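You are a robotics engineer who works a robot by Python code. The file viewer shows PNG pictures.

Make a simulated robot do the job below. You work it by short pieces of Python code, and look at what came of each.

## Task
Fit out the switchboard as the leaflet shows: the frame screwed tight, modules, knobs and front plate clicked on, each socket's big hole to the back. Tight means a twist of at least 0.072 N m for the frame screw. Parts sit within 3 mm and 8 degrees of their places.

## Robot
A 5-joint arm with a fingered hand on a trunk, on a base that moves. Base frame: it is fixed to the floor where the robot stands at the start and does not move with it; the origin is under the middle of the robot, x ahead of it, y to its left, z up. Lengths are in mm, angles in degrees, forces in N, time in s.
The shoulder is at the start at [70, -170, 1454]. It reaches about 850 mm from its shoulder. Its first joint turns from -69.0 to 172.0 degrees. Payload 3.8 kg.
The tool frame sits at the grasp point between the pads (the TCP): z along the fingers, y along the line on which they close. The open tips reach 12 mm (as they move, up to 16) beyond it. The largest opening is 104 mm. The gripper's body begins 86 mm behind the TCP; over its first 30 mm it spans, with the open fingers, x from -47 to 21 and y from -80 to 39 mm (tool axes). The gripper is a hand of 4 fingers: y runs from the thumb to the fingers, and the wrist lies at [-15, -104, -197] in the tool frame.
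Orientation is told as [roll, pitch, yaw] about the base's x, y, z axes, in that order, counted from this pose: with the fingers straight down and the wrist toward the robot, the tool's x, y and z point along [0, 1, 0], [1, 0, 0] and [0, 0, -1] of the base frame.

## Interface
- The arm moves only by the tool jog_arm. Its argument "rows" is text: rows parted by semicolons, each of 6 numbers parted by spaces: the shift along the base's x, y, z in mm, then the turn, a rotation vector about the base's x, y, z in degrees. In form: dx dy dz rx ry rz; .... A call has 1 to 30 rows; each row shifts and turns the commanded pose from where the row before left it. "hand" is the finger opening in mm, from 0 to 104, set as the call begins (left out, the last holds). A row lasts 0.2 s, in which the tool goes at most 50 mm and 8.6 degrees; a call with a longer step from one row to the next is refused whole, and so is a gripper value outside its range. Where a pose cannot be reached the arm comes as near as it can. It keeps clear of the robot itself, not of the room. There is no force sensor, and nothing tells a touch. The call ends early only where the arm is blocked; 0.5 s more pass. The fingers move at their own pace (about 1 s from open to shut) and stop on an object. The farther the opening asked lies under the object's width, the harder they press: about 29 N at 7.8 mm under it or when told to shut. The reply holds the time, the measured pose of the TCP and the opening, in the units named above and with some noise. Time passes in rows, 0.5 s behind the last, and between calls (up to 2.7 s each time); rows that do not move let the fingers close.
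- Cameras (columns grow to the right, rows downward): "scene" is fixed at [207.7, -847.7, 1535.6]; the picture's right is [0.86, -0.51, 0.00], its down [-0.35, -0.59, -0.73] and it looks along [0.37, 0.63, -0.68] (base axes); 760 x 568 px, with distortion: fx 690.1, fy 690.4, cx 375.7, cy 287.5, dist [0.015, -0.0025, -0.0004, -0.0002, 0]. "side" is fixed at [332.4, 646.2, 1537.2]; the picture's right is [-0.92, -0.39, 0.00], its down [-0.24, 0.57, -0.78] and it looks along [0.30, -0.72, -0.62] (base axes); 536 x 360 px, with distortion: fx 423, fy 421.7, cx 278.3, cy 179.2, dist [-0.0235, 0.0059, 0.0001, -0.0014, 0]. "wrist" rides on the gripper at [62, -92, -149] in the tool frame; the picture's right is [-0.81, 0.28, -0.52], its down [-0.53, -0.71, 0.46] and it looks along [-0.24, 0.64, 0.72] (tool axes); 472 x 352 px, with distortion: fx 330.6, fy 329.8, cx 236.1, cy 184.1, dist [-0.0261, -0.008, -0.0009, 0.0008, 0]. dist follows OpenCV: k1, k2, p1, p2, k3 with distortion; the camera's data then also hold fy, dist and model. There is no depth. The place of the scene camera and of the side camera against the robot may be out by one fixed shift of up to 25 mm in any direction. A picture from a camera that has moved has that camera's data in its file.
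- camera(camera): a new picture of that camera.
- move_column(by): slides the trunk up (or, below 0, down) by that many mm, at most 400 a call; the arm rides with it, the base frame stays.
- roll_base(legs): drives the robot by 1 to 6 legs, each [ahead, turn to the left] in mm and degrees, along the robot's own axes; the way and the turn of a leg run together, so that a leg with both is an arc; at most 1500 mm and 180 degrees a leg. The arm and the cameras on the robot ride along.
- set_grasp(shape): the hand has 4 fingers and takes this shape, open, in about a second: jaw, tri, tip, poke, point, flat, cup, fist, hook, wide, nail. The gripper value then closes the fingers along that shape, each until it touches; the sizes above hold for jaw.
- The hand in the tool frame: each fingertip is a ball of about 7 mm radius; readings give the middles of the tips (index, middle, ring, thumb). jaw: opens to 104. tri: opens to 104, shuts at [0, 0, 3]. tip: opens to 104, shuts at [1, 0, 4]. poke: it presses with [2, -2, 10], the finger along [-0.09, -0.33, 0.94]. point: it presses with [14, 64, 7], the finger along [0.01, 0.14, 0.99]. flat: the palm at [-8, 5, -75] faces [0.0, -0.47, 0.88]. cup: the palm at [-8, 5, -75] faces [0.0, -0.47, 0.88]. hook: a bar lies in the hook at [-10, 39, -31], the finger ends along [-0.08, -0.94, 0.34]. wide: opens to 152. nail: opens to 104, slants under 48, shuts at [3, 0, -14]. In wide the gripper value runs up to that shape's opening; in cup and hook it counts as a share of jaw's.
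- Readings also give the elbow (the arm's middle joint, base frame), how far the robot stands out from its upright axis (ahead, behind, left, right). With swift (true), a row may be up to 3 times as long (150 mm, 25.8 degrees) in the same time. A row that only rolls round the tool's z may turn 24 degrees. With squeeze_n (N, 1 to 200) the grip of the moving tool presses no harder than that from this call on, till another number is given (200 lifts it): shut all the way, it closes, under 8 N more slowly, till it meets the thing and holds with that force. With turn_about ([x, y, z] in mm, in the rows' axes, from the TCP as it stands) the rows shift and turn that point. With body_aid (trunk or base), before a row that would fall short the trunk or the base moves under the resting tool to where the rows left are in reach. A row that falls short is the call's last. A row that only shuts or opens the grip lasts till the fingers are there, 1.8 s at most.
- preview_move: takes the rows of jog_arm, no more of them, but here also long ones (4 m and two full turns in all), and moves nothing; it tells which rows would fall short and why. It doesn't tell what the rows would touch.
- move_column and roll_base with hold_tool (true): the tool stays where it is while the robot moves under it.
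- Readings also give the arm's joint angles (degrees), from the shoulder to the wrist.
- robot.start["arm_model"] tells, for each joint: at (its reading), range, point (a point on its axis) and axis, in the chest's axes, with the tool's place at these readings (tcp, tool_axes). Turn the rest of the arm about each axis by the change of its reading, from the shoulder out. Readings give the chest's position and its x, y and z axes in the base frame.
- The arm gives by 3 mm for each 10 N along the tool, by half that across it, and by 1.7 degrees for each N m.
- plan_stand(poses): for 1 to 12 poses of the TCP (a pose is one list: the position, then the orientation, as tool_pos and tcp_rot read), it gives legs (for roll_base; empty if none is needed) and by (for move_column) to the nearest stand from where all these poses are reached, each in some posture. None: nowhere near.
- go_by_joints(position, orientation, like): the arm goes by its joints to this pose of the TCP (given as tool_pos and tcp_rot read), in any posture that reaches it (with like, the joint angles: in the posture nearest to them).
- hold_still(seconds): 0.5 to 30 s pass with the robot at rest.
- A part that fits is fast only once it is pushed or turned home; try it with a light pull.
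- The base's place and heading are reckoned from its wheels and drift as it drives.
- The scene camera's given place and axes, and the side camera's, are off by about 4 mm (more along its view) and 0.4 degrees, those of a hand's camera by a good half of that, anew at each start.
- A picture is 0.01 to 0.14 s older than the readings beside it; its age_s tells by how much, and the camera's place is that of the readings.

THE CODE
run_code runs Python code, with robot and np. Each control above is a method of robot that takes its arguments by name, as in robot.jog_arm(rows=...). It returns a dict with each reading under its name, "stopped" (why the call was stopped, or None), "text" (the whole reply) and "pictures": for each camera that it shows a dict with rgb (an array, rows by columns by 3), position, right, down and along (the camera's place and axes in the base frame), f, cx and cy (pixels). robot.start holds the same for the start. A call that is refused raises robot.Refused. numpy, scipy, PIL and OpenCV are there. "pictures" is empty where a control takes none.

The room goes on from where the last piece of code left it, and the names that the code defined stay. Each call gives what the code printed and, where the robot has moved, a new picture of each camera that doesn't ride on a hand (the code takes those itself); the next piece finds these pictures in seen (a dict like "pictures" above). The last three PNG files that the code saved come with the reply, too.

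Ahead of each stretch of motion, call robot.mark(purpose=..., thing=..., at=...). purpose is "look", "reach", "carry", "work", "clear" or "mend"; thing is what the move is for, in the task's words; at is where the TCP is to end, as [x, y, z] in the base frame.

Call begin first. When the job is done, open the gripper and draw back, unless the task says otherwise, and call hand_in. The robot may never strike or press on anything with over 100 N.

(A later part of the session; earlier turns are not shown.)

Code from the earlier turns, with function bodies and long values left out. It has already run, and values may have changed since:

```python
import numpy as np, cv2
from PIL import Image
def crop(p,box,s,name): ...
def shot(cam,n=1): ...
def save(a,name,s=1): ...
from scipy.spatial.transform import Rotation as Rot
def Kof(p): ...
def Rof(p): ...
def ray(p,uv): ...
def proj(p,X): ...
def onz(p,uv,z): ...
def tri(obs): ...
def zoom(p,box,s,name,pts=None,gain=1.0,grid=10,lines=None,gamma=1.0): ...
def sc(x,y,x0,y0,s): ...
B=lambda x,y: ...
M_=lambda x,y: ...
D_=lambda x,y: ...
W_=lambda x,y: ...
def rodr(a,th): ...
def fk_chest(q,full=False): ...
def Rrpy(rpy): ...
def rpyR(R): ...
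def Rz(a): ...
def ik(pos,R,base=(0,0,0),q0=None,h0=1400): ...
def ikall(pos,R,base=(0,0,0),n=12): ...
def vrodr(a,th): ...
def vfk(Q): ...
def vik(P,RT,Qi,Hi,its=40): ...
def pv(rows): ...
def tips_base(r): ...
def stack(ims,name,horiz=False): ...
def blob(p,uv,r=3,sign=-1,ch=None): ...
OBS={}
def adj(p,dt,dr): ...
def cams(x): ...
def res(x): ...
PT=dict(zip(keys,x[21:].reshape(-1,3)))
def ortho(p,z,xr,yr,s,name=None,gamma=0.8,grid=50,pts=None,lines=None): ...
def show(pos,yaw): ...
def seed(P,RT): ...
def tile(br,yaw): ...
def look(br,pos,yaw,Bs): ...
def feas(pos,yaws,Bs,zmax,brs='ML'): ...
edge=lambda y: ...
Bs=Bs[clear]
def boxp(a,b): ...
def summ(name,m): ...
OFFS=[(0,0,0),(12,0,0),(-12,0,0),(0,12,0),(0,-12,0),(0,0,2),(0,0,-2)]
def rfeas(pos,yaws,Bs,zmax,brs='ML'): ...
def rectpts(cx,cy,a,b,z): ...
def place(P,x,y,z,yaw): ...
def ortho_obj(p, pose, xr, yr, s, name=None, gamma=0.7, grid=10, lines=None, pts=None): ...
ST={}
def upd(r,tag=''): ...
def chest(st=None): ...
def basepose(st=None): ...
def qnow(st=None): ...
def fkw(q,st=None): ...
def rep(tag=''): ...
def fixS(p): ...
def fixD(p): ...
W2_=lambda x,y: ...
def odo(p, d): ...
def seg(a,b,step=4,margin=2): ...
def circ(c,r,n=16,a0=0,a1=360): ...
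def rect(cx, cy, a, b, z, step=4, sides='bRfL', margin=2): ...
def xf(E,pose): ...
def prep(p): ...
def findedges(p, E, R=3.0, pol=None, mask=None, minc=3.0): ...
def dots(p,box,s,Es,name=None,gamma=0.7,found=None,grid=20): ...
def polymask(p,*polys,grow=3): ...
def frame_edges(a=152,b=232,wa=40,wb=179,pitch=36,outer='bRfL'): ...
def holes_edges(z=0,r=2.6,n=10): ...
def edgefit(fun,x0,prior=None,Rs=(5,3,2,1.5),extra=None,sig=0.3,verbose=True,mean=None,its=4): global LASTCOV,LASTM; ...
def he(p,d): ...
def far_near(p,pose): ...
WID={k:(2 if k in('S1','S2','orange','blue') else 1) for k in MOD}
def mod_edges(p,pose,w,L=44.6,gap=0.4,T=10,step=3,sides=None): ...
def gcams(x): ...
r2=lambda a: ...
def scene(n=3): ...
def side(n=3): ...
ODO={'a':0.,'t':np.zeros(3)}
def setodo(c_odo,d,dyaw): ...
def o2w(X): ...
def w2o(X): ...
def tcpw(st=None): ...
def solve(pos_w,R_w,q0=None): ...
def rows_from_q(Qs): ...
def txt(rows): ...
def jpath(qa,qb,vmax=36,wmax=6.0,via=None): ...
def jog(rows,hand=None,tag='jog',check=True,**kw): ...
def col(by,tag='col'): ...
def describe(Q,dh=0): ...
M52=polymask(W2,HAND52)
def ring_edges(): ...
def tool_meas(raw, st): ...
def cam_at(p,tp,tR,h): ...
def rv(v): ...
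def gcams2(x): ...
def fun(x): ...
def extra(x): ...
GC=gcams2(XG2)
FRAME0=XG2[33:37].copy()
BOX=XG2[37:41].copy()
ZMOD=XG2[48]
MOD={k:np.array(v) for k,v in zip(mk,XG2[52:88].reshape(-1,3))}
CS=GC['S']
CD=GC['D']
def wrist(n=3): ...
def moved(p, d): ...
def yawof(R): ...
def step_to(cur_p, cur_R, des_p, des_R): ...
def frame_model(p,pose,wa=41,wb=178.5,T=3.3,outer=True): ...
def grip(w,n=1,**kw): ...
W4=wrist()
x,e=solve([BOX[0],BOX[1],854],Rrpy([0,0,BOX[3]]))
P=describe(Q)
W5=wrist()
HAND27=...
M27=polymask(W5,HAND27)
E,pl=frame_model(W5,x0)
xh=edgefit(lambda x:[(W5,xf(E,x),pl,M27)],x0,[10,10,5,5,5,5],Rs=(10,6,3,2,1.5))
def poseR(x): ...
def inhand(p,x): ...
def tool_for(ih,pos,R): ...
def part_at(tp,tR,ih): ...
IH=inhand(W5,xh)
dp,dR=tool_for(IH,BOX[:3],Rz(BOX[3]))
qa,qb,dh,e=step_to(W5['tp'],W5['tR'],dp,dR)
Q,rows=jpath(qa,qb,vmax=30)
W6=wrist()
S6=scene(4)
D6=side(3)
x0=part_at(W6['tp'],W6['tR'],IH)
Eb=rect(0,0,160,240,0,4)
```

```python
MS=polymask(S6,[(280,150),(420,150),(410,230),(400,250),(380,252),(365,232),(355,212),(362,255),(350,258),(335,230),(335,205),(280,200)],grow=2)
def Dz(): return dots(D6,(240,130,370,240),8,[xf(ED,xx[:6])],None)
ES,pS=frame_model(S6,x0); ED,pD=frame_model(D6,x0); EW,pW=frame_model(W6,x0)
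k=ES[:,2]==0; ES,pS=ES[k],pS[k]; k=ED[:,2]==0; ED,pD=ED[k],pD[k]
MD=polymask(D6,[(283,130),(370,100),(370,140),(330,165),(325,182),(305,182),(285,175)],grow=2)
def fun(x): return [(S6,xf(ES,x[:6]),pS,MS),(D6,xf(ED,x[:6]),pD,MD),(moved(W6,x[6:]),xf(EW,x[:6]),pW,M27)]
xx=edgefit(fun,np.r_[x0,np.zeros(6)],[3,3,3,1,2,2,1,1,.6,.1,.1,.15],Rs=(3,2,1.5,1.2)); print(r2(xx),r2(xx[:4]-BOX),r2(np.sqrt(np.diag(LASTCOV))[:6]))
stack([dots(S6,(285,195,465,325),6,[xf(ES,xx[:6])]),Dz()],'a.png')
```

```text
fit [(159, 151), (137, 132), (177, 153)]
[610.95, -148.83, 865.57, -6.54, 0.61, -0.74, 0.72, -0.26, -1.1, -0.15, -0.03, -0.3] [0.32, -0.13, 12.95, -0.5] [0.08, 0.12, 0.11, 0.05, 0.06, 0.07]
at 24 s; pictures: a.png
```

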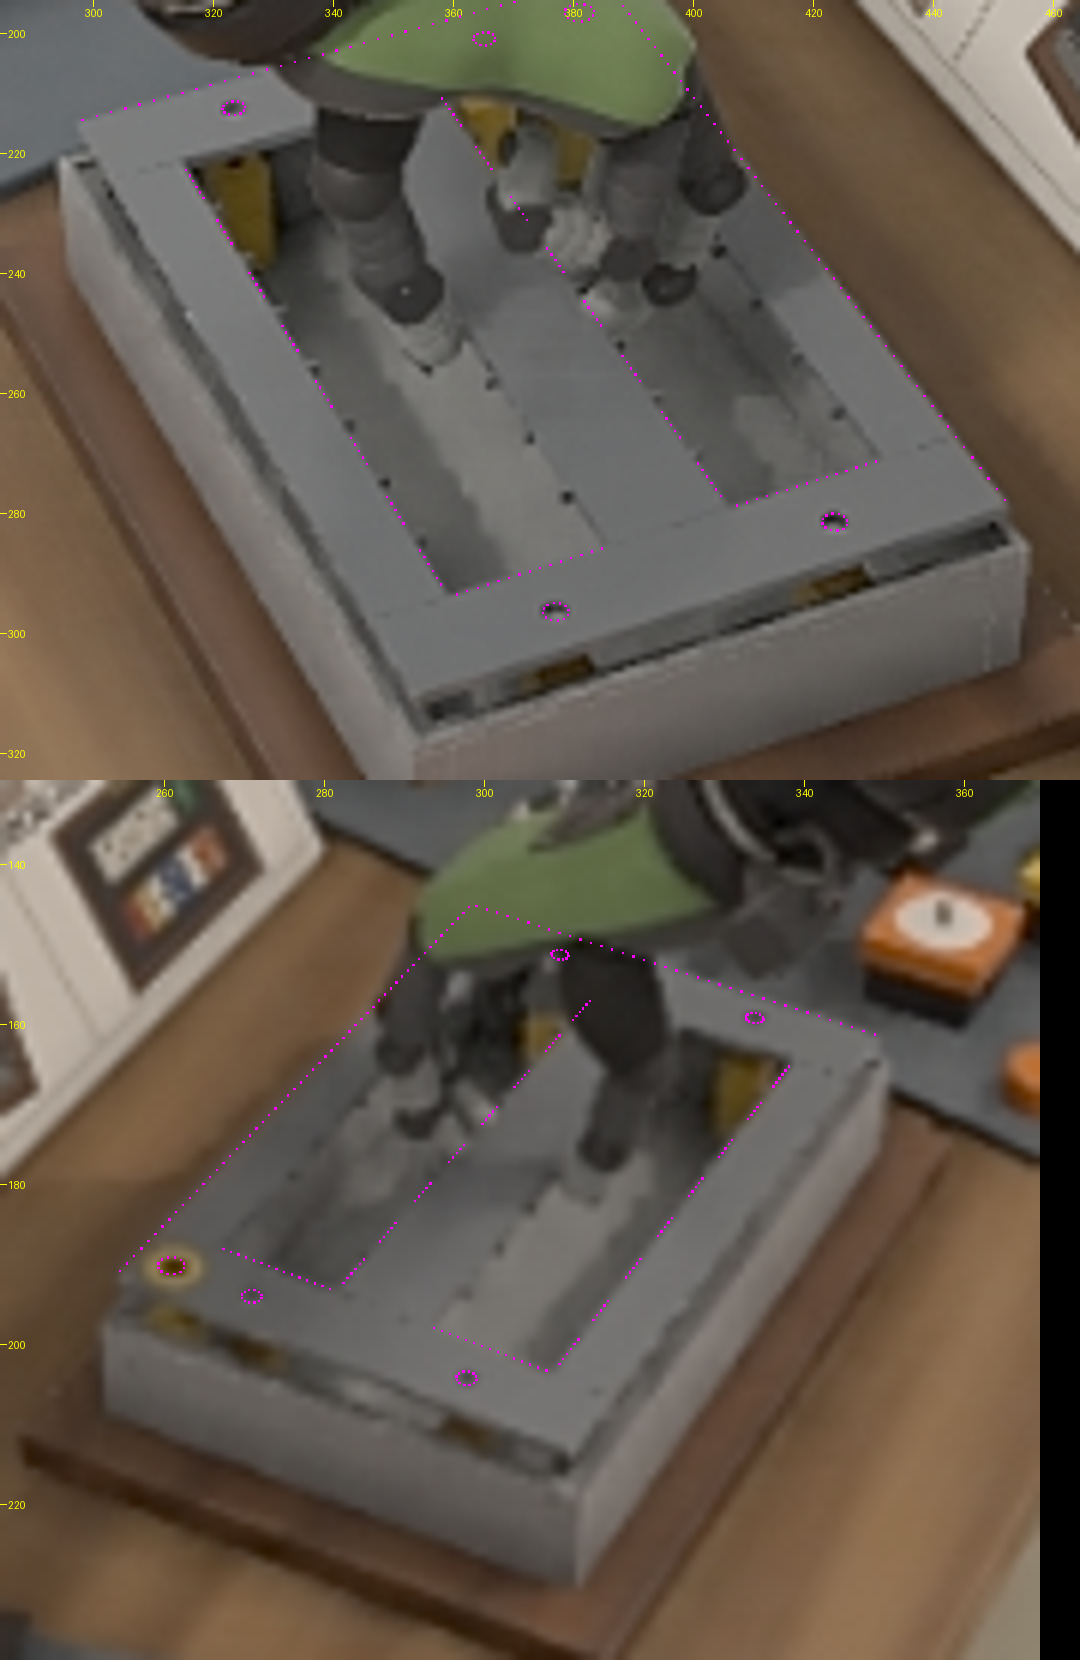

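```python
W6m=moved(W6,xx[6:]); IH=inhand(W6m,xx[:6])
dp,dR=tool_for(IH,BOX[:3],Rz(BOX[3]))
qa,qb,dh,e=step_to(W6m['tp'],W6m['tR'],dp,dR); rows=rows_from_q([qa,qb]); print(r2(rows),dh,e)
jog(rows); rep('fine'); col(dh-1.0); rep('down')
W7=wrist(); S7=scene(4); D7=side(3)
def fun(x): return [(S7,xf(ES,x[:6]),pS,MS),(D7,xf(ED,x[:6]),pD,MD),(moved(W7,x[6:]),xf(EW,x[:6]),pW,M27)]
MS=polymask(S6,[(280,150),(420,150),(410,236),(400,257),(380,259),(365,239),(355,219),(362,262),(350,265),(335,237),(335,212),(280,207)],grow=2)
xx=edgefit(fun,np.r_[BOX,0,0,np.zeros(6)],[3,3,3,1,2,2,1,1,.6,.1,.1,.15],Rs=(4,3,2,1.5,1.2)); print(r2(xx),r2(xx[:4]-BOX))
save(W7,'w.png',2.2); zoom(S7,(285,195,465,340),6,'a.png',gamma=.7)
```

```text
[[-0.3, 0.13, -0.44, -0.52, 0.8, 0.5]] -12.485701911961087 0.012318654765846765
fine t 25.5 tcp [599.1, -148.1, 867.3] [-0.9, 0.0, -8.1] gap 26.2 q [-55.9  95.8  72.8   5.3 110.4] h 1281.5 base [114.7 413.   10.5] model err [-0.1  0.9 -0.7] [0.09, -0.02, -0.0] 
down t 26.4 tcp [600.1, -148.0, 854.0] [-1.0, 0.0, -8.1] gap 22.9 q [-55.8  95.8  72.7   5.3 110.3] h 1267.3 base [115.1 414.8  10.5] model err [-0.2  0.1 -0.7] [0.13, 0.11, -0.03] 
fit [(157, 155), (149, 140), (172, 151)]
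[611.03, -149.29, 853.0, -6.06, 0.1, 0.04, -0.17, -0.4, -0.47, -0.07, -0.05, 0.02] [0.4, -0.6, 0.38, -0.02]
at 26 s; pictures: scene, side, w.png, a.png
```

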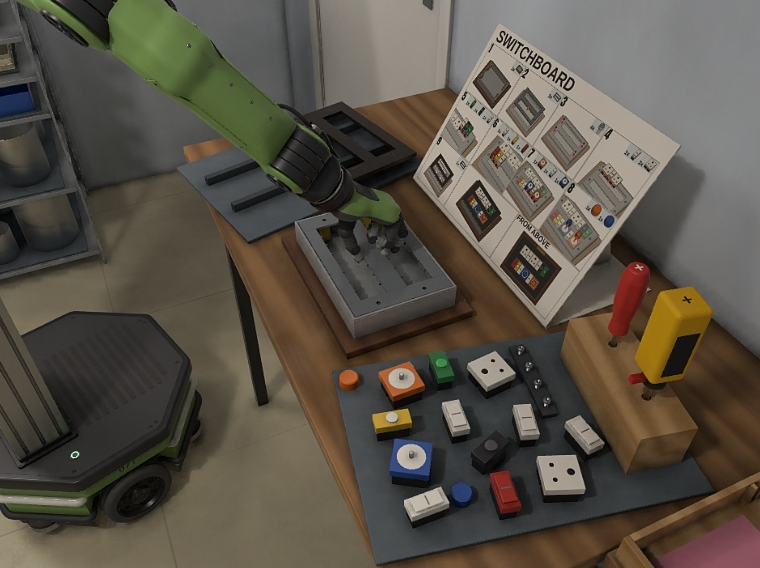

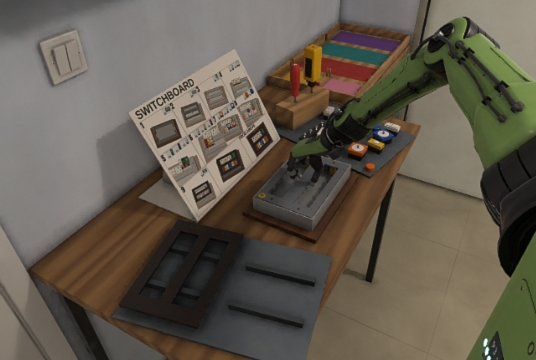

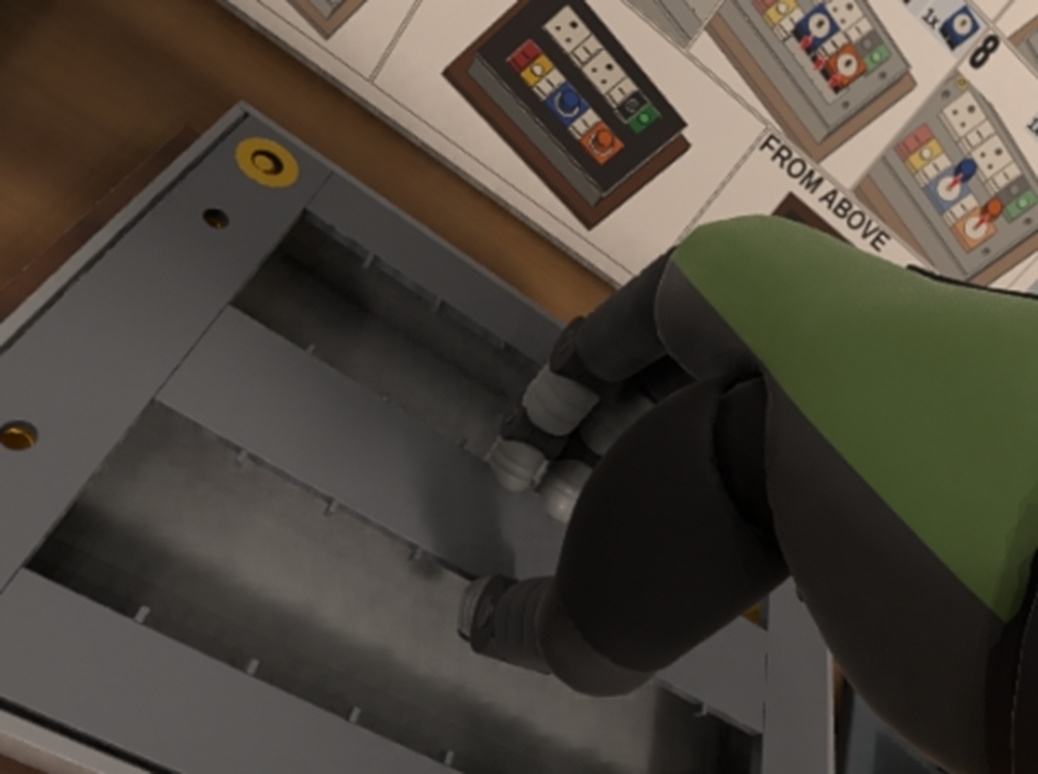

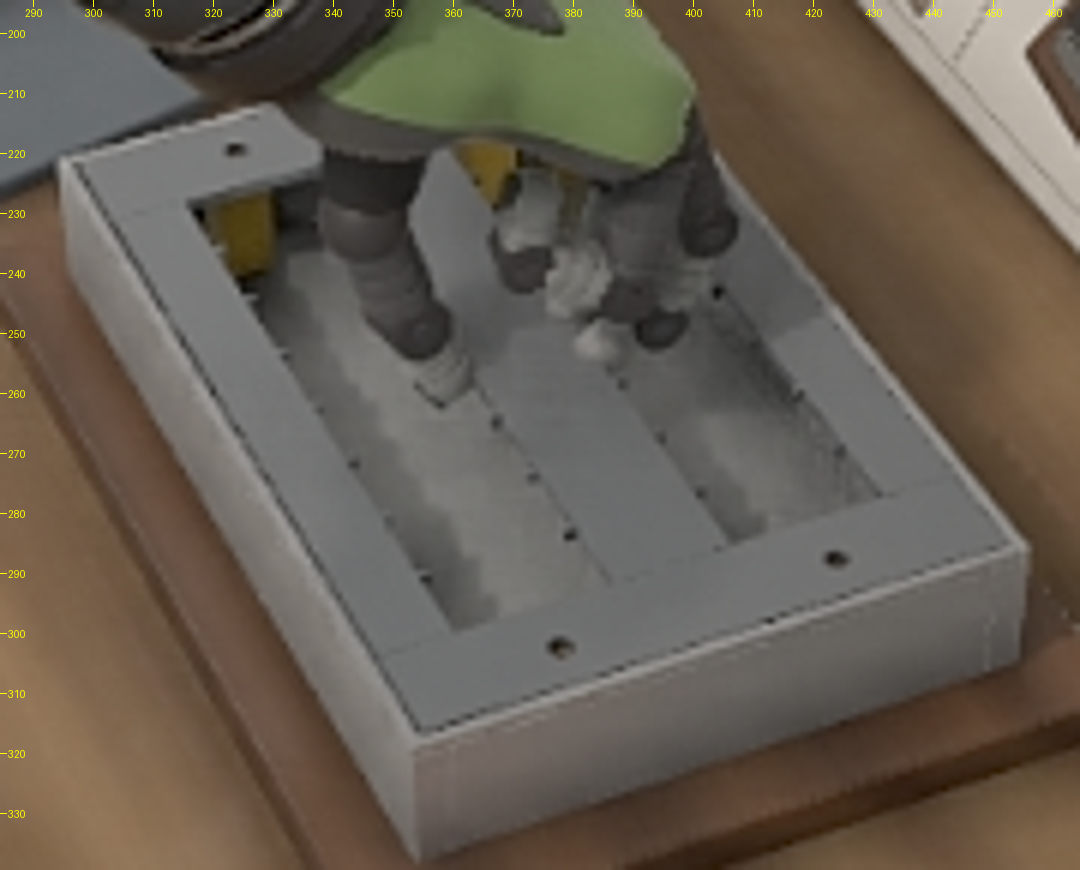

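```python
robot.mark(purpose='clear',thing='frame',at=w2o([610,-149,935]).tolist())
grip(48); col(80); rep('up')
W8=wrist(); S8=scene(4); D8=side(3)
EW,pW=frame_model(W8,BOX); EW=EW[EW[:,2]==0]
def fun(x): return [(S8,xf(np.vstack([holes_edges(0,2.9,12),circ((64,104,0),9,16)]),x[:4]),0,None),(moved(W8,x[4:]),xf(np.vstack([EW[np.abs(EW[:,0])<70],circ((64,104,0),9,24)]),x[:4]),0,M52),(moved(W8,x[4:]),xf(rect(0,0,160,240,0,3,'bLR'),BOX),0,M52)]
xx=edgefit(fun,np.r_[BOX+[.3,-.5,0,0],np.zeros(6)],[2,2,1,1,1,1,.6,.1,.1,.15],Rs=(3,2,1.5,1.2)); print(r2(xx),r2(xx[:4]-BOX))
W8m=moved(W8,xx[4:])
stack([ortho_obj(W8m,xx[:4],(-82,82),(85,125),8),dots(W8m,(0,0,472,352),2,[f[1] for f in fun(xx)[1:]])],'a.png',True)
HOLES=place([[36,104,0],[-36,104,0],[36,-104,0],[-36,-104,0]],*xx[:4]); print(HOLES)
SCR=np.array([tri([(CS,a),(GC['W0'],b)])[0] for a,b in [((520.3,348.2),(149.2,40.3)),((528.6,364.8),(162.6,54.5)),((537.2,382),(176.2,68.9)),((546.5,400),(189.7,83.5))]]); print(SCR)
for k in ['redtop','yeltop','redhole','yelhole']: PT[k]=tri([(CS,OBS[k]['S']),(CD,OBS[k]['D'])])[0]; print(k,PT[k])
def anyyaw(pos,zmax,Bs,rel=range(-15,81,5),wr=None):
    ok=np.zeros(len(Bs),bool)
    for rl in rel:
        idx=np.where(~ok)[0]
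        if wr is not None: idx=idx[(Bs[idx,2]+rl>=wr[0])&(Bs[idx,2]+rl<=wr[1])]
        for o in OFFS[:5]:
            b=Bs[idx]+o; h=look('M',pos,b[:,2]+rl,b); idx=idx[(h+zmax-850<1485)&(h>1060)]
        ok[idx]=True
    return ok
B2=Bs[(Bs[:,0]%20==0)&(Bs[:,1]%20==0)&(Bs[:,2]%4==0)]
def summ2(n,m):
    b=B2[m]; print(n,m.sum(),*(('min',b.min(0),'max',b.max(0),'mean',b.mean(0)) if m.any() else ()))
A=np.all([anyyaw(s,890,B2,wr=(5,75)) for s in SCR],0); summ2('pick',A)
Hh=np.all([anyyaw(s,890,B2) for s in HOLES],0); summ2('holes',Hh); summ2('both',A&Hh)
Dh=np.all([anyyaw(s,1065,B2) for s in HOLES],0); summ2('drive',Dh)
for yw in(-18,72):
    Dp=rfeas(PT['yeltop'],[yw],B2,1075,'M'); summ2('drv%d'%yw,Dp); summ2('drv+drive',Dp&Dh); summ2('all',Dp&Dh&A&Hh)
```

```text
grip 48 gap 48.0 tips [[8.1, 31.2, 4.5], [-9.1, 30.7, 3.1], [-25.7, -6.8, -55.9], [0.4, -32.9, 2.0]] t 27.9
up t 29.4 tcp [599.5, -147.9, 932.5] [-1.0, 0.0, -8.2] gap 48.5 q [-55.8  95.7  72.9   5.1 110.3] h 1347.0 base [114.8 414.2  10.5] model err [ 0.2 -0.2 -0.8] [0.04, 0.09, -0.04] 
fit [(64, 58), (125, 104), (82, 82)]
[610.55, -149.26, 853.28, -6.16, -0.71, 0.13, -0.12, -0.03, 0.02, -0.01] [-0.08, -0.56, 0.66, -0.13]
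[[ 657.5  -49.7  853.3]
 [ 585.9  -42.   853.3]
 [ 635.2 -256.5  853.3]
 [ 563.6 -248.8  853.3]]
[[ 701.2 -397.3  822.5]
 [ 692.  -425.8  822.2]
 [ 682.4 -454.5  822.5]
 [ 673.4 -483.1  822.1]]
redtop [ 768.7 -484.  1004.6]
yeltop [ 742.4 -565.2 1032.7]
redhole [ 765.9 -485.9  877.4]
yelhole [ 739.5 -566.6  877.8]
pick 5657 min [-100. -700.  -12.] max [240. 160.  88.] mean [  62.  -273.8   44.8]
holes 5546 min [-100. -640.  -12.] max [240. 440. 120.] mean [ 49.9 -87.8  53.2]
both 1692 min [-100. -620.    4.] max [240. 160.  88.] mean [  70.9 -201.    53.7]
drive 1242 min [-100. -640.  -12.] max [200. 440.  96.] mean [11.5 47.1 32.2]
drv-18 40 min [180. -20.  -8.] max [240. 120.  32.] mean [220.5  69.   11.6]
drv+drive 0
all 0
drv72 894 min [ -60. -700.   12.] max [220. -80.  84.] mean [  71.9 -425.1   43.4]
drv+drive 2 min [ -20. -500.   60.] max [  20. -360.   72.] mean [   0. -430.   66.]
all 2 min [ -20. -500.   60.] max [  20. -360.   72.] mean [   0. -430.   66.]
at 29 s; pictures: scene, side, a.png
```

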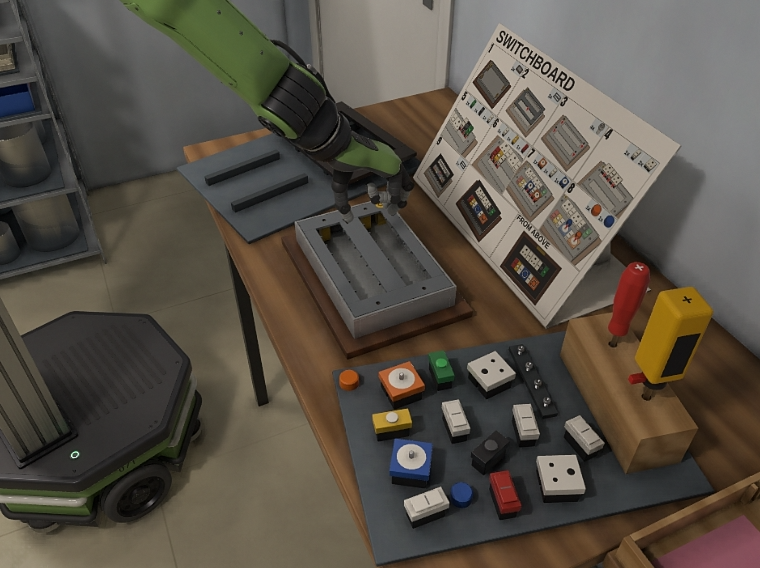

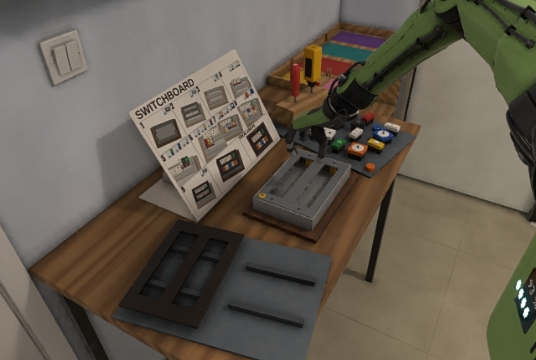

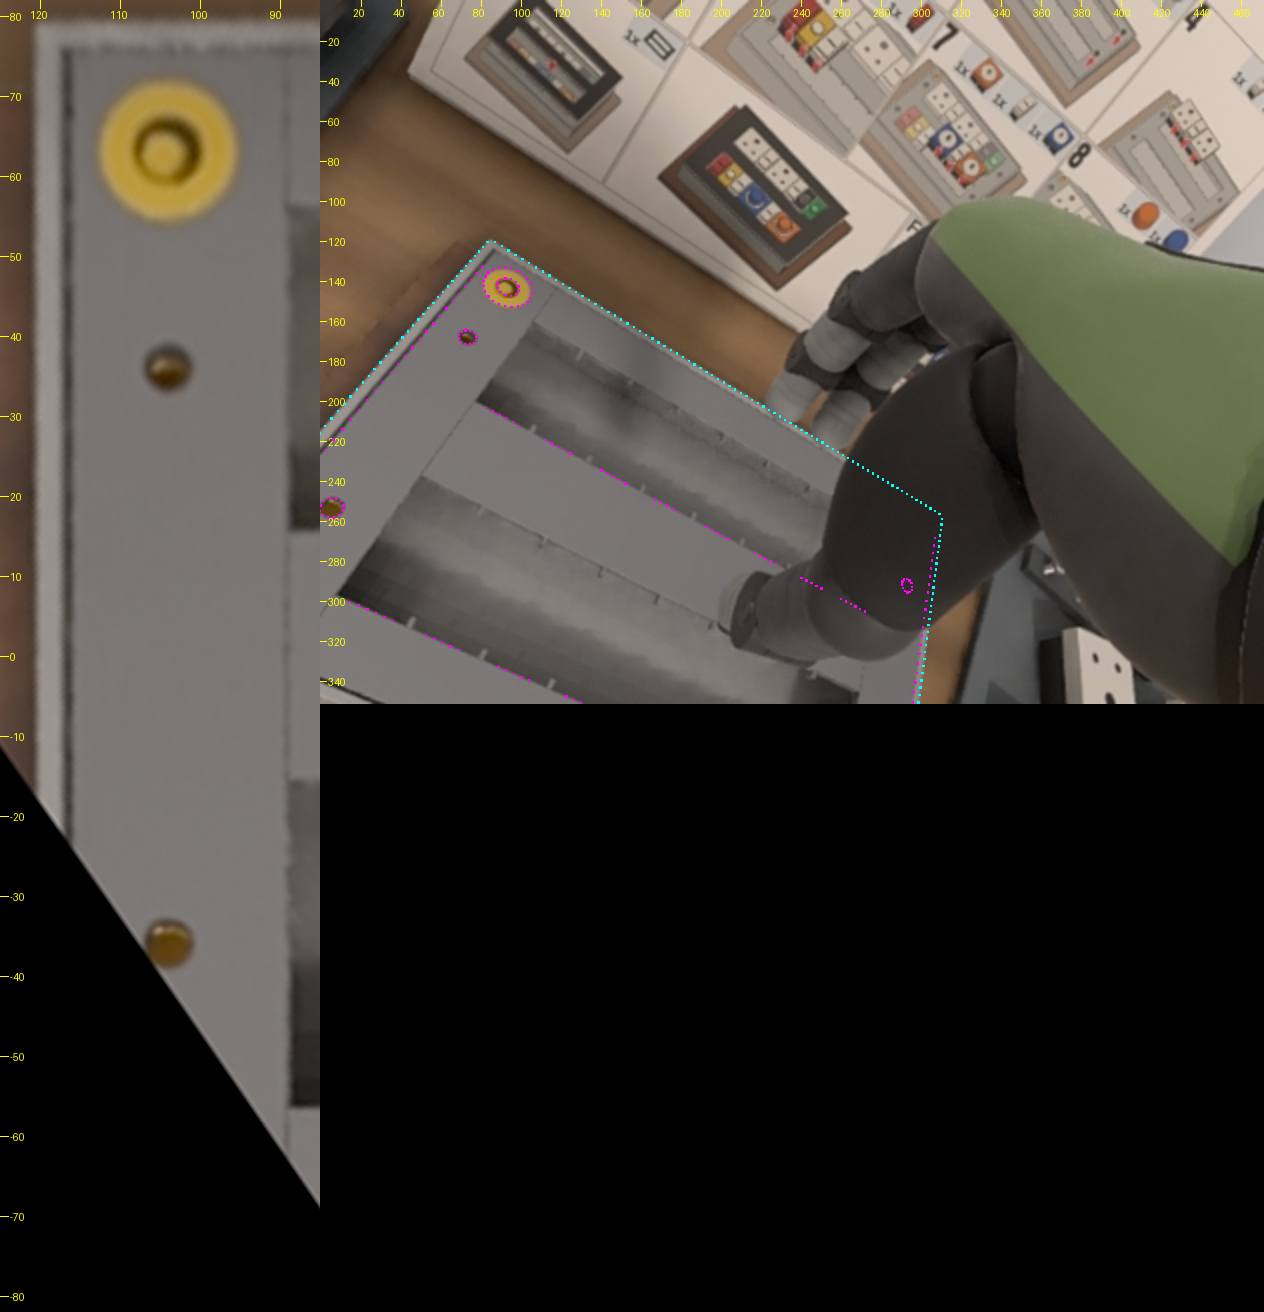

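```python
FR=np.array([610.7,-149.25,853.1,-6.1]); HOLES=place([[36,104,0],[-36,104,0],[36,-104,0],[-36,-104,0]],*FR)
def caps(x,b):
    p,R,pts,_=fk_chest(x[:5],True); Rb=Rz(b[2]); T=lambda v:Rb@np.array(v,float)+[b[0],b[1],x[5]]
    tl=lambda v:T(p+R@np.array(v,float))
    return [('column',T([-70,0,-x[5]+250]),T([-70,0,0]),100),('chest',T([20,0,-150]),T([20,0,200]),150),('upper',T(pts[1]),T(pts[2]),70),('fore',T(pts[2]),T(pts[3]),58),('wrist',T(pts[3]),tl([-12,-40,-115]),45),
            ('hand',tl([-12,-40,-115]),tl([-12,25,-80]),36),('fing',tl([-3,40,-70]),tl([0,22,-12]),20),('thumb',tl([0,-35,-85]),tl([0,-22,-12]),18),('cam',tl([62,-92,-149]),tl([40,-100,-170]),24)]
def segdist(a,b,c,d,n=25):
    t=np.linspace(0,1,n)[:,None]; P=a+t*(b-a); v=d-c; s=np.clip((P-c)@v/(v@v+1e-9),0,1); return np.linalg.norm(P-(c+s[:,None]*v),axis=1).min()
def sight(cam,X,cp): return min((segdist(a,b,np.array(cam),X+0.03*(np.array(cam)-X))-r,n) for n,a,b,r in cp[:6])
DRV=[(PT['yelhole'],PT['yeltop']-[0,0,20],29),(PT['redhole'],PT['redtop']-[0,0,10],15)]
def toolclear(cp,which=(0,1)): return min((segdist(a,b,c,d)-r-r2_,n) for n,a,b,r in cp for i,(c,d,r2_) in enumerate(DRV) if i in which)
def leafclear(cp):
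    o=PT['leaf_br']; u=PT['leaf_bl']-o; v=PT['leaf_tr']-o; out=[]
    for n,a,b,r in cp:
        P=a+np.linspace(0,1,12)[:,None]*(b-a); s=np.clip((P-o)@u/(u@u),0,1); t=np.clip((P-o)@v/(v@v),0,1)
        out.append((np.linalg.norm(P-(o+s[:,None]*u+t[:,None]*v),axis=1).min()-r,n))
    return min(out)
def seedM(rel): return np.array([-53,88,85,0.6*rel,85-0.5*rel],float)
def options(pos,z,b,rels=range(-15,81,10)):
    o=[]
    for rl in rels:
        h=look('M',pos,b[2]+rl,np.array([b],float))[0]
        if np.isfinite(h):
            x,e=ik([pos[0],pos[1],z],Rrpy([0,0,b[2]+rl]),b,seedM(rl),1300)
            if e<.5: o.append((b[2]+rl,x))
    return o
for b in [(0,-430,66),(20,-360,60),(-20,-500,72),(60,-380,56),(160,60,20)]:
    print('== stand',b)
    for i in (0,3): print(' scr',i,[(yw,int(x[5]),int(toolclear(caps(x,b))[0])) for yw,x in options(SCR[i],824,b)])
    for i in range(4): print(' hole',i,[(yw,int(x[5]),int(sight(CS['position'],HOLES[i],caps(x,b))[0])) for yw,x in options(HOLES[i],1050,b)])
    print(' drv',ik([741,-566,1075],Rrpy([0,0,72]),b,seedM(72-b[2]),1400))
```

```text
== stand (0, -430, 66)
 scr 0 [(51, 1282, 35), (61, 1273, 18), (71, 1259, 2), (81, 1241, -10), (91, 1220, -18), (101, 1197, -28), (111, 1172, -41), (121, 1145, -45)]
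 scr 3 [(51, 1336, 18), (61, 1321, 13), (71, 1304, 4), (81, 1285, -12), (91, 1263, -29), (101, 1242, -47)]
 hole 0 [(61, 1314, 126), (71, 1257, 95)]
 hole 1 [(71, 1299, 107), (81, 1249, 80)]
 hole 2 [(51, 1463, 156), (61, 1459, 158), (71, 1454, 161), (81, 1445, 161), (91, 1434, 159), (101, 1419, 156), (111, 1402, 153), (121, 1383, 151), (131, 1365, 148), (141, 1348, 147)]
 hole 3 [(51, 1466, 149), (61, 1468, 151), (71, 1469, 153), (81, 1467, 157), (91, 1462, 161), (101, 1454, 166), (111, 1444, 171), (121, 1433, 175), (131, 1422, 176), (141, 1412, 174)]
 drv (array([ -53.8,   80. ,   30.9,   62.8,   75.2, 1454. ]), np.float64(0.00022592950069781102))
== stand (20, -360, 60)
 scr 0 [(45, 1295, 39), (55, 1287, 28), (65, 1275, 11), (75, 1260, -3), (85, 1242, -14), (95, 1221, -19), (105, 1200, -34), (115, 1179, -44)]
 scr 3 [(45, 1345, 16), (55, 1331, 17), (65, 1314, 9), (75, 1295, -1), (85, 1274, -19), (95, 1254, -36)]
 hole 0 [(65, 1305, 138), (75, 1260, 112)]
 hole 1 [(65, 1326, 142), (75, 1288, 118), (85, 1249, 95)]
 hole 2 [(45, 1473, 155), (55, 1473, 156), (65, 1471, 159), (75, 1466, 162), (85, 1458, 166), (95, 1447, 171), (105, 1434, 175), (115, 1420, 181), (125, 1406, 181), (135, 1394, 178)]
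 hole 3 [(45, 1471, 149), (55, 1478, 150), (65, 1483, 152), (75, 1483, 155), (85, 1481, 158), (95, 1475, 163), (105, 1468, 168), (115, 1459, 173), (125, 1451, 177), (135, 1443, 175)]
 drv (array([ -54.7,   81.8,   29.5,   67.8,   72.1, 1438.7]), np.float64(0.0005593960464112502))
== stand (-20, -500, 72)
 scr 0 [(57, 1263, 25), (67, 1250, 8), (77, 1233, -6), (87, 1211, -16), (97, 1185, -22), (107, 1155, -36), (117, 1119, -45)]
 scr 3 [(57, 1321, 15), (67, 1306, 8), (77, 1287, -5), (87, 1266, -22), (97, 1243, -40), (107, 1218, -58)]
 hole 0 [(67, 1244, 78)]
 hole 1 [(77, 1248, 67)]
 hole 2 [(57, 1449, 154), (67, 1440, 143), (77, 1430, 135), (87, 1416, 128), (97, 1399, 122), (107, 1378, 116), (117, 1353, 109), (127, 1324, 101), (137, 1291, 93)]
 hole 3 [(57, 1460, 150), (67, 1457, 150), (77, 1454, 145), (87, 1448, 142), (97, 1439, 140), (107, 1427, 138), (117, 1413, 135), (127, 1397, 133), (137, 1382, 131), (147, 1367, 130)]
 drv (array([ -53. ,   79.3,   29.7,   60.3,   79.3, 1454.3]), np.float64(0.00036982489203176984))
== stand (60, -380, 56)
 scr 0 [(41, 1286, 42), (51, 1284, 35), (61, 1278, 18), (71, 1269, 2), (81, 1257, -10), (91, 1242, -18), (101, 1227, -28), (111, 1212, -41)]
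 scr 3 [(41, 1348, 16), (51, 1339, 18), (61, 1327, 13), (71, 1314, 4), (81, 1299, -12), (91, 1283, -29)]
 hole 0 []
 hole 1 []
 hole 2 [(41, 1445, 155), (51, 1441, 156), (61, 1440, 158), (71, 1439, 161), (81, 1434, 164), (91, 1427, 169), (101, 1418, 168), (111, 1406, 168), (121, 1394, 167), (131, 1382, 166)]
 hole 3 [(41, 1431, 149), (51, 1430, 149), (61, 1435, 151), (71, 1440, 153), (81, 1442, 157), (91, 1441, 161), (101, 1437, 166), (111, 1430, 171), (121, 1423, 176), (131, 1415, 176)]
 drv (array([ -55.5,   81.6,   48.8,   50.9,   68.6, 1487. ]), np.float64(14.593990467752189))
== stand (160, 60, 20)
 scr 0 [(5, 1261, 36), (15, 1253, 40), (25, 1240, 44), (35, 1223, 46), (45, 1203, 39), (55, 1179, 28), (65, 1152, 11), (75, 1123, -3), (85, 1093, -14)]
 scr 3 [(5, 1255, 16), (15, 1239, 14), (25, 1216, 14), (35, 1189, 15), (45, 1154, 16)]
 hole 0 [(25, 1373, 182), (35, 1367, 181), (45, 1366, 181), (55, 1363, 181), (65, 1358, 183), (75, 1348, 185), (85, 1335, 188), (95, 1318, 192)]
 hole 1 [(45, 1381, 178), (55, 1388, 178), (65, 1392, 179), (75, 1391, 181), (85, 1387, 184), (95, 1380, 187)]
 hole 2 [(65, 1487, 159), (75, 1477, 162)]
 hole 3 []
 drv (array([ -58.8,  102. ,   17.3,  100.8,   58. , 1274. ]), np.float64(118.26356418902164))
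at 29 s; pictures: none, as the robot has not moved
```

```python
def basew():
    b=basepose(); p=o2w([b[0],b[1],0]); return np.array([p[0],p[1],b[2]+ODO['a']])
def wrap(a): return (a+180)%360-180
def legs_to(t,rev=None):
    b=basew(); d=np.array(t[:2])-b[:2]; L=np.linalg.norm(d); a=np.degrees(np.arctan2(d[1],d[0]))
    if L<1: return [[0,float(wrap(t[2]-b[2]))]]
    o=[]
    for s,aa in ((1,a),(-1,a+180)):
        o.append((abs(wrap(aa-b[2]))+abs(wrap(t[2]-aa)),[[0,float(wrap(aa-b[2]))],[float(s*L),0],[0,float(wrap(t[2]-aa))]]))
    return min(o)[1]
def sweep(legs,x=None):
    b=basew().copy(); x=np.r_[qnow(),chest()[0][2]] if x is None else x; worst=[(1e9,''),(1e9,''),1e9]
    for L,T in legs:
        n=max(4,int(abs(L)/25+abs(T)/2))
        for i in range(n):
            b[2]+=T/n/2; b[:2]+=L/n*np.array([np.cos(np.radians(b[2])),np.sin(np.radians(b[2]))]); b[2]+=T/n/2
            cp=caps(x,b); worst[0]=min(worst[0],toolclear(cp)); worst[1]=min(worst[1],leafclear(cp))
            worst[2]=min(worst[2],np.hypot(b[0]-430,b[1]+605),np.hypot(b[0]-525,b[1]-315))
    print('legs',r2(legs),'end',b,'tools',r2(worst[0][0]),worst[0][1],'leaflet',r2(worst[1][0]),worst[1][1],'table legs',r2(worst[2]))
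lg=legs_to((25,-372,60)); sweep(lg)
robot.mark(purpose='reach',thing='frame screw',at=w2o(SCR[0]).tolist())
upd(robot.roll_base(legs=lg),'roll'); rep('roll'); print(basew())
W9=wrist()
def mod_E(p,k,pose=None,T=10.2):
    pose=np.r_[MOD[k][:2],ZMOD,MOD[k][2]] if pose is None else pose
    far,near=far_near(p,pose); W=22.5*WID[k]-.64
    return np.vstack([rect(0,0,45,W,0,2.5,far),rect(0,0,45,W,0,2.5,near),rect(0,0,45,W,-T,2.5,near)])
def mpose(k): return np.r_[MOD[k][:2],ZMOD,MOD[k][2]]
dots(W9,(0,0,472,352),2.4,[xf(rect(0,0,160,240,0,4),BOX),xf(holes_edges(),FR),SCR]+[xf(mod_E(W9,k),mpose(k)) for k in ('S1','green')],'w.png')
```

```text
legs [[0.0, 72.09], [-787.84, 0.0], [0.0, -23.05]] end [  25. -372.   60.] tools 41.05 wrist leaflet 40.16 fing table legs 413.19
roll t 38.1 tcp [785.3, -339.9, 933.4] [-1.0, 0.0, 43.0] gap 48.5 q [-55.8  95.6  72.7   5.4 110.3] h 1347.5 base [  43.3 -364.4   61.6] model err [ 0.3  1.3 -0.5] [-0.06, -0.02, 0.06] 
[  55.2 -369.1   62.1]
at 38 s; pictures: scene, side, w.png
```

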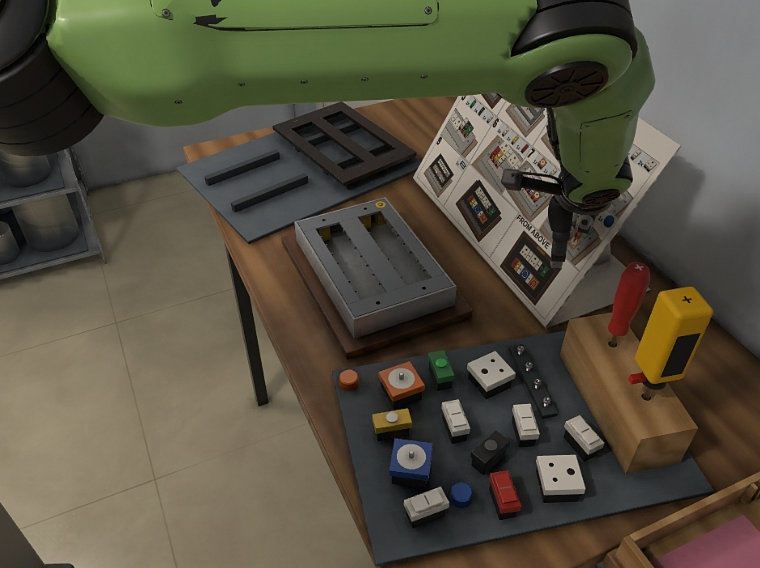

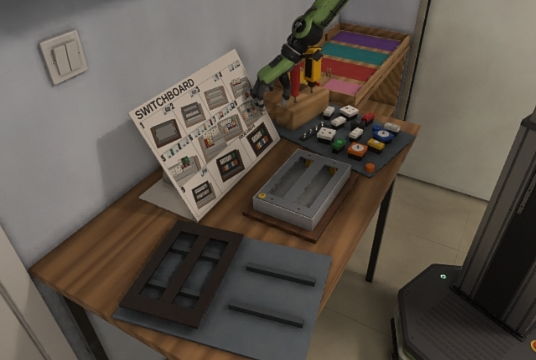

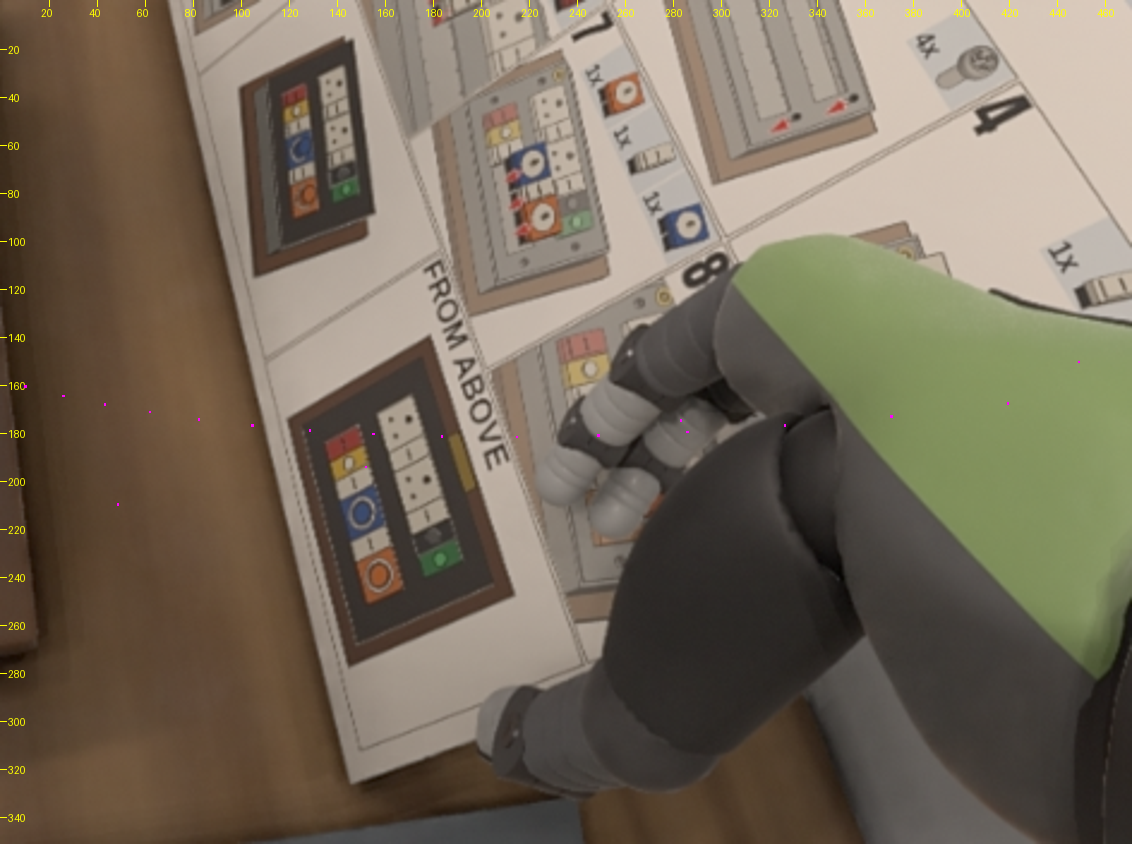

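```python
for k in ['leaf_br','leaf_bl','leaf_tl','leaf_tr']: PT[k]=tri([(CS,OBS[k]['S']),(CD,OBS[k]['D'])])[0]
PT['board_br']=tri([(CS,OBS['board_br']['S']),(GC['W0'],OBS['board_br']['W'])])[0]
print(PT['leaf_br'],PT['board_br'],proj(W9,[PT['leaf_br'],PT['board_br']]))
print(onz(W9,[(146,325.5),(14.5,267)],805)[0]-PT['leaf_br'],onz(W9,[(14.5,265)],PT['board_br'][2])[0]-PT['board_br'])
o=PT['leaf_br']; u=PT['leaf_bl']-o; v=PT['leaf_tr']-o
def leafview(p,s0,s1,t0,t1,sc_=4):
    S,T=np.meshgrid(np.arange(s1,s0,-1/sc_),np.arange(t1,t0,-1/sc_)); X=o+S[...,None]*u/np.linalg.norm(u)+T[...,None]*v/np.linalg.norm(v)
    uv=proj(p,X.reshape(-1,3)).reshape(*S.shape,2).astype(np.float32)
    return Image.fromarray(np.clip(cv2.remap(np.asarray(p['rgb'],np.float32),uv[...,0],uv[...,1],cv2.INTER_CUBIC)*1.2,0,255).astype(np.uint8))
leafview(W9,-10,300,-10,200,4.5).save('a.png')
S9=scene(3); tp=np.array([o2w(t) for t in tips_base(ST)]); print(tp); zoom(S9,(520,215,600,285),8,'b.png',pts=proj(S9,tp),gamma=.7)
```

```text
[ 770.8 -372.8  800.9] [ 694.7 -296.3  812.4] [[136.5 348. ]
 [ -1.5 282.2]]
[11.  12.6  4.1] [11.   8.8  0. ]
[[ 814.1 -311.3  928.8]
 [ 825.5 -324.1  930.5]
 [ 808.4 -360.9  988.3]
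 [ 773.2 -361.2  930.4]]
at 38 s; pictures: a.png, b.png
```

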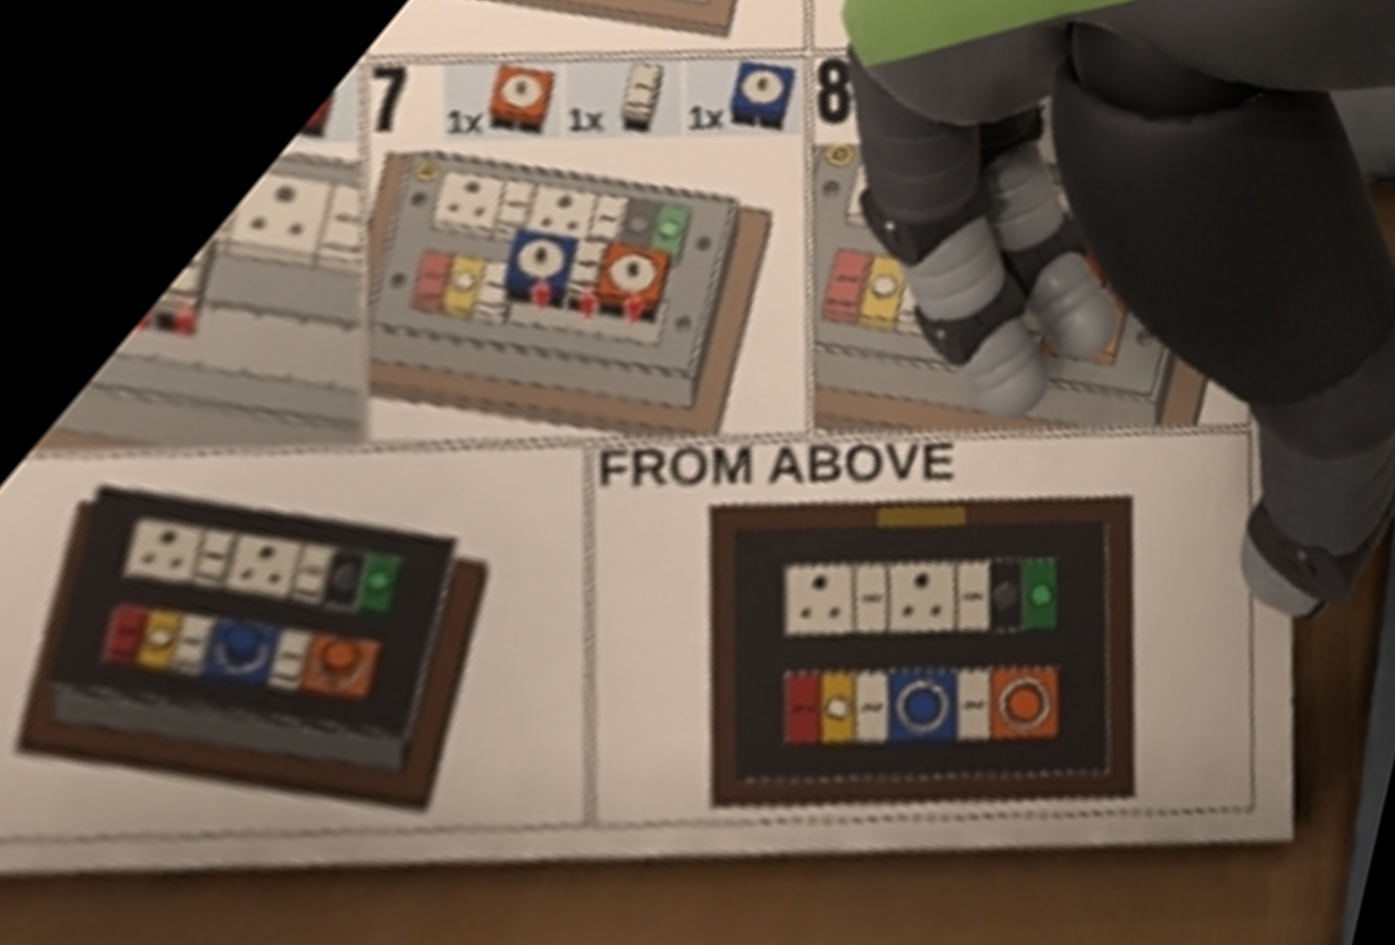

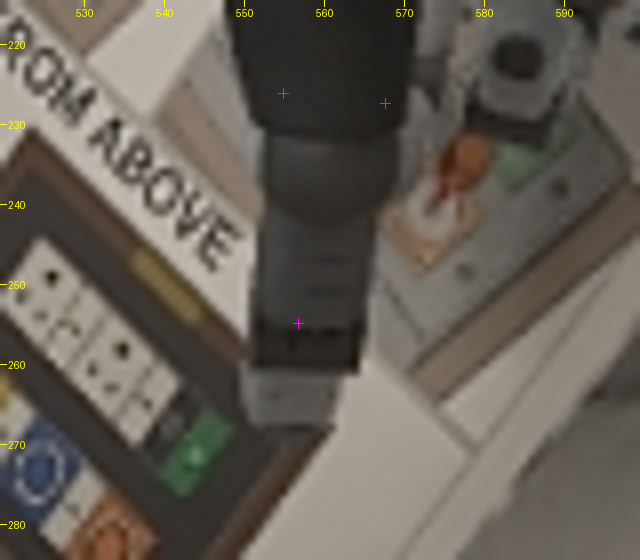

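```python
ODO['t']=ODO['t']+[-12,-10,0]; print(basew())
def curx(): return np.r_[qnow(),chest()[0][2]]
def pathcheck(Q,h=None,which=(0,1)):
    h=chest()[0][2] if h is None else h; b=basew(); C=[caps(np.r_[q,h],b) for q in Q]
    t=min(toolclear(c,which) for c in C); l=min(leafclear(c) for c in C); print('clear tools %.0f %s leaflet %.0f %s'%(t[0],t[1],l[0],l[1]))
x,e=solve(SCR[0]+[0,0,3],Rrpy([0,0,48])); print(x,e)
Q,rows=jpath(qnow(),x[:5],vmax=30); describe(Q); pathcheck(Q)
jog(rows); rep('jog')
r=upd(robot.set_grasp(shape='tip')); print(r['fingertips'],r['finger_gap'])
W10=wrist()
def vis(p,E): # drop points behind the camera
    return E[(E[:,:3]-p['position'])@np.array(p['along'])>40]
dots(W10,(0,0,472,352),2.6,[vis(W10,xf(rect(0,0,160,240,0,4),BOX)),SCR]+[vis(W10,xf(mod_E(W10,k),mpose(k))) for k in ('S1','green')],'w.png')
```

```text
[  43.2 -379.1   62.1]
[ -52.    77.8   79.7    1.7   89.  1315.9] 0.010358752566401659
path n 6 from [ 784.7 -349.9  933.9] to [ 701.  -397.5  856.8] zmin 857 zmax 934 tiltmax 0.9
clear tools 22 wrist leaflet 30 fing
jog t 39.9 tcp [701.9, -387.6, 855.2] [0.0, -0.3, 47.4] gap 48.5 q [-51.6  77.4  79.8   1.4  88.7] h 1346.6 base [  43.9 -364.4   61.6] model err [ 0.2 -0.8 -0.3] [-0.03, 0.0, 0.05] 
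[[0.7, 57.1, 2.8], [-9.5, -2.9, -46.7], [-25.0, -7.0, -54.5], [0.0, -58.2, 1.9]] 96.0
at 41 s; pictures: scene, side, w.png
```

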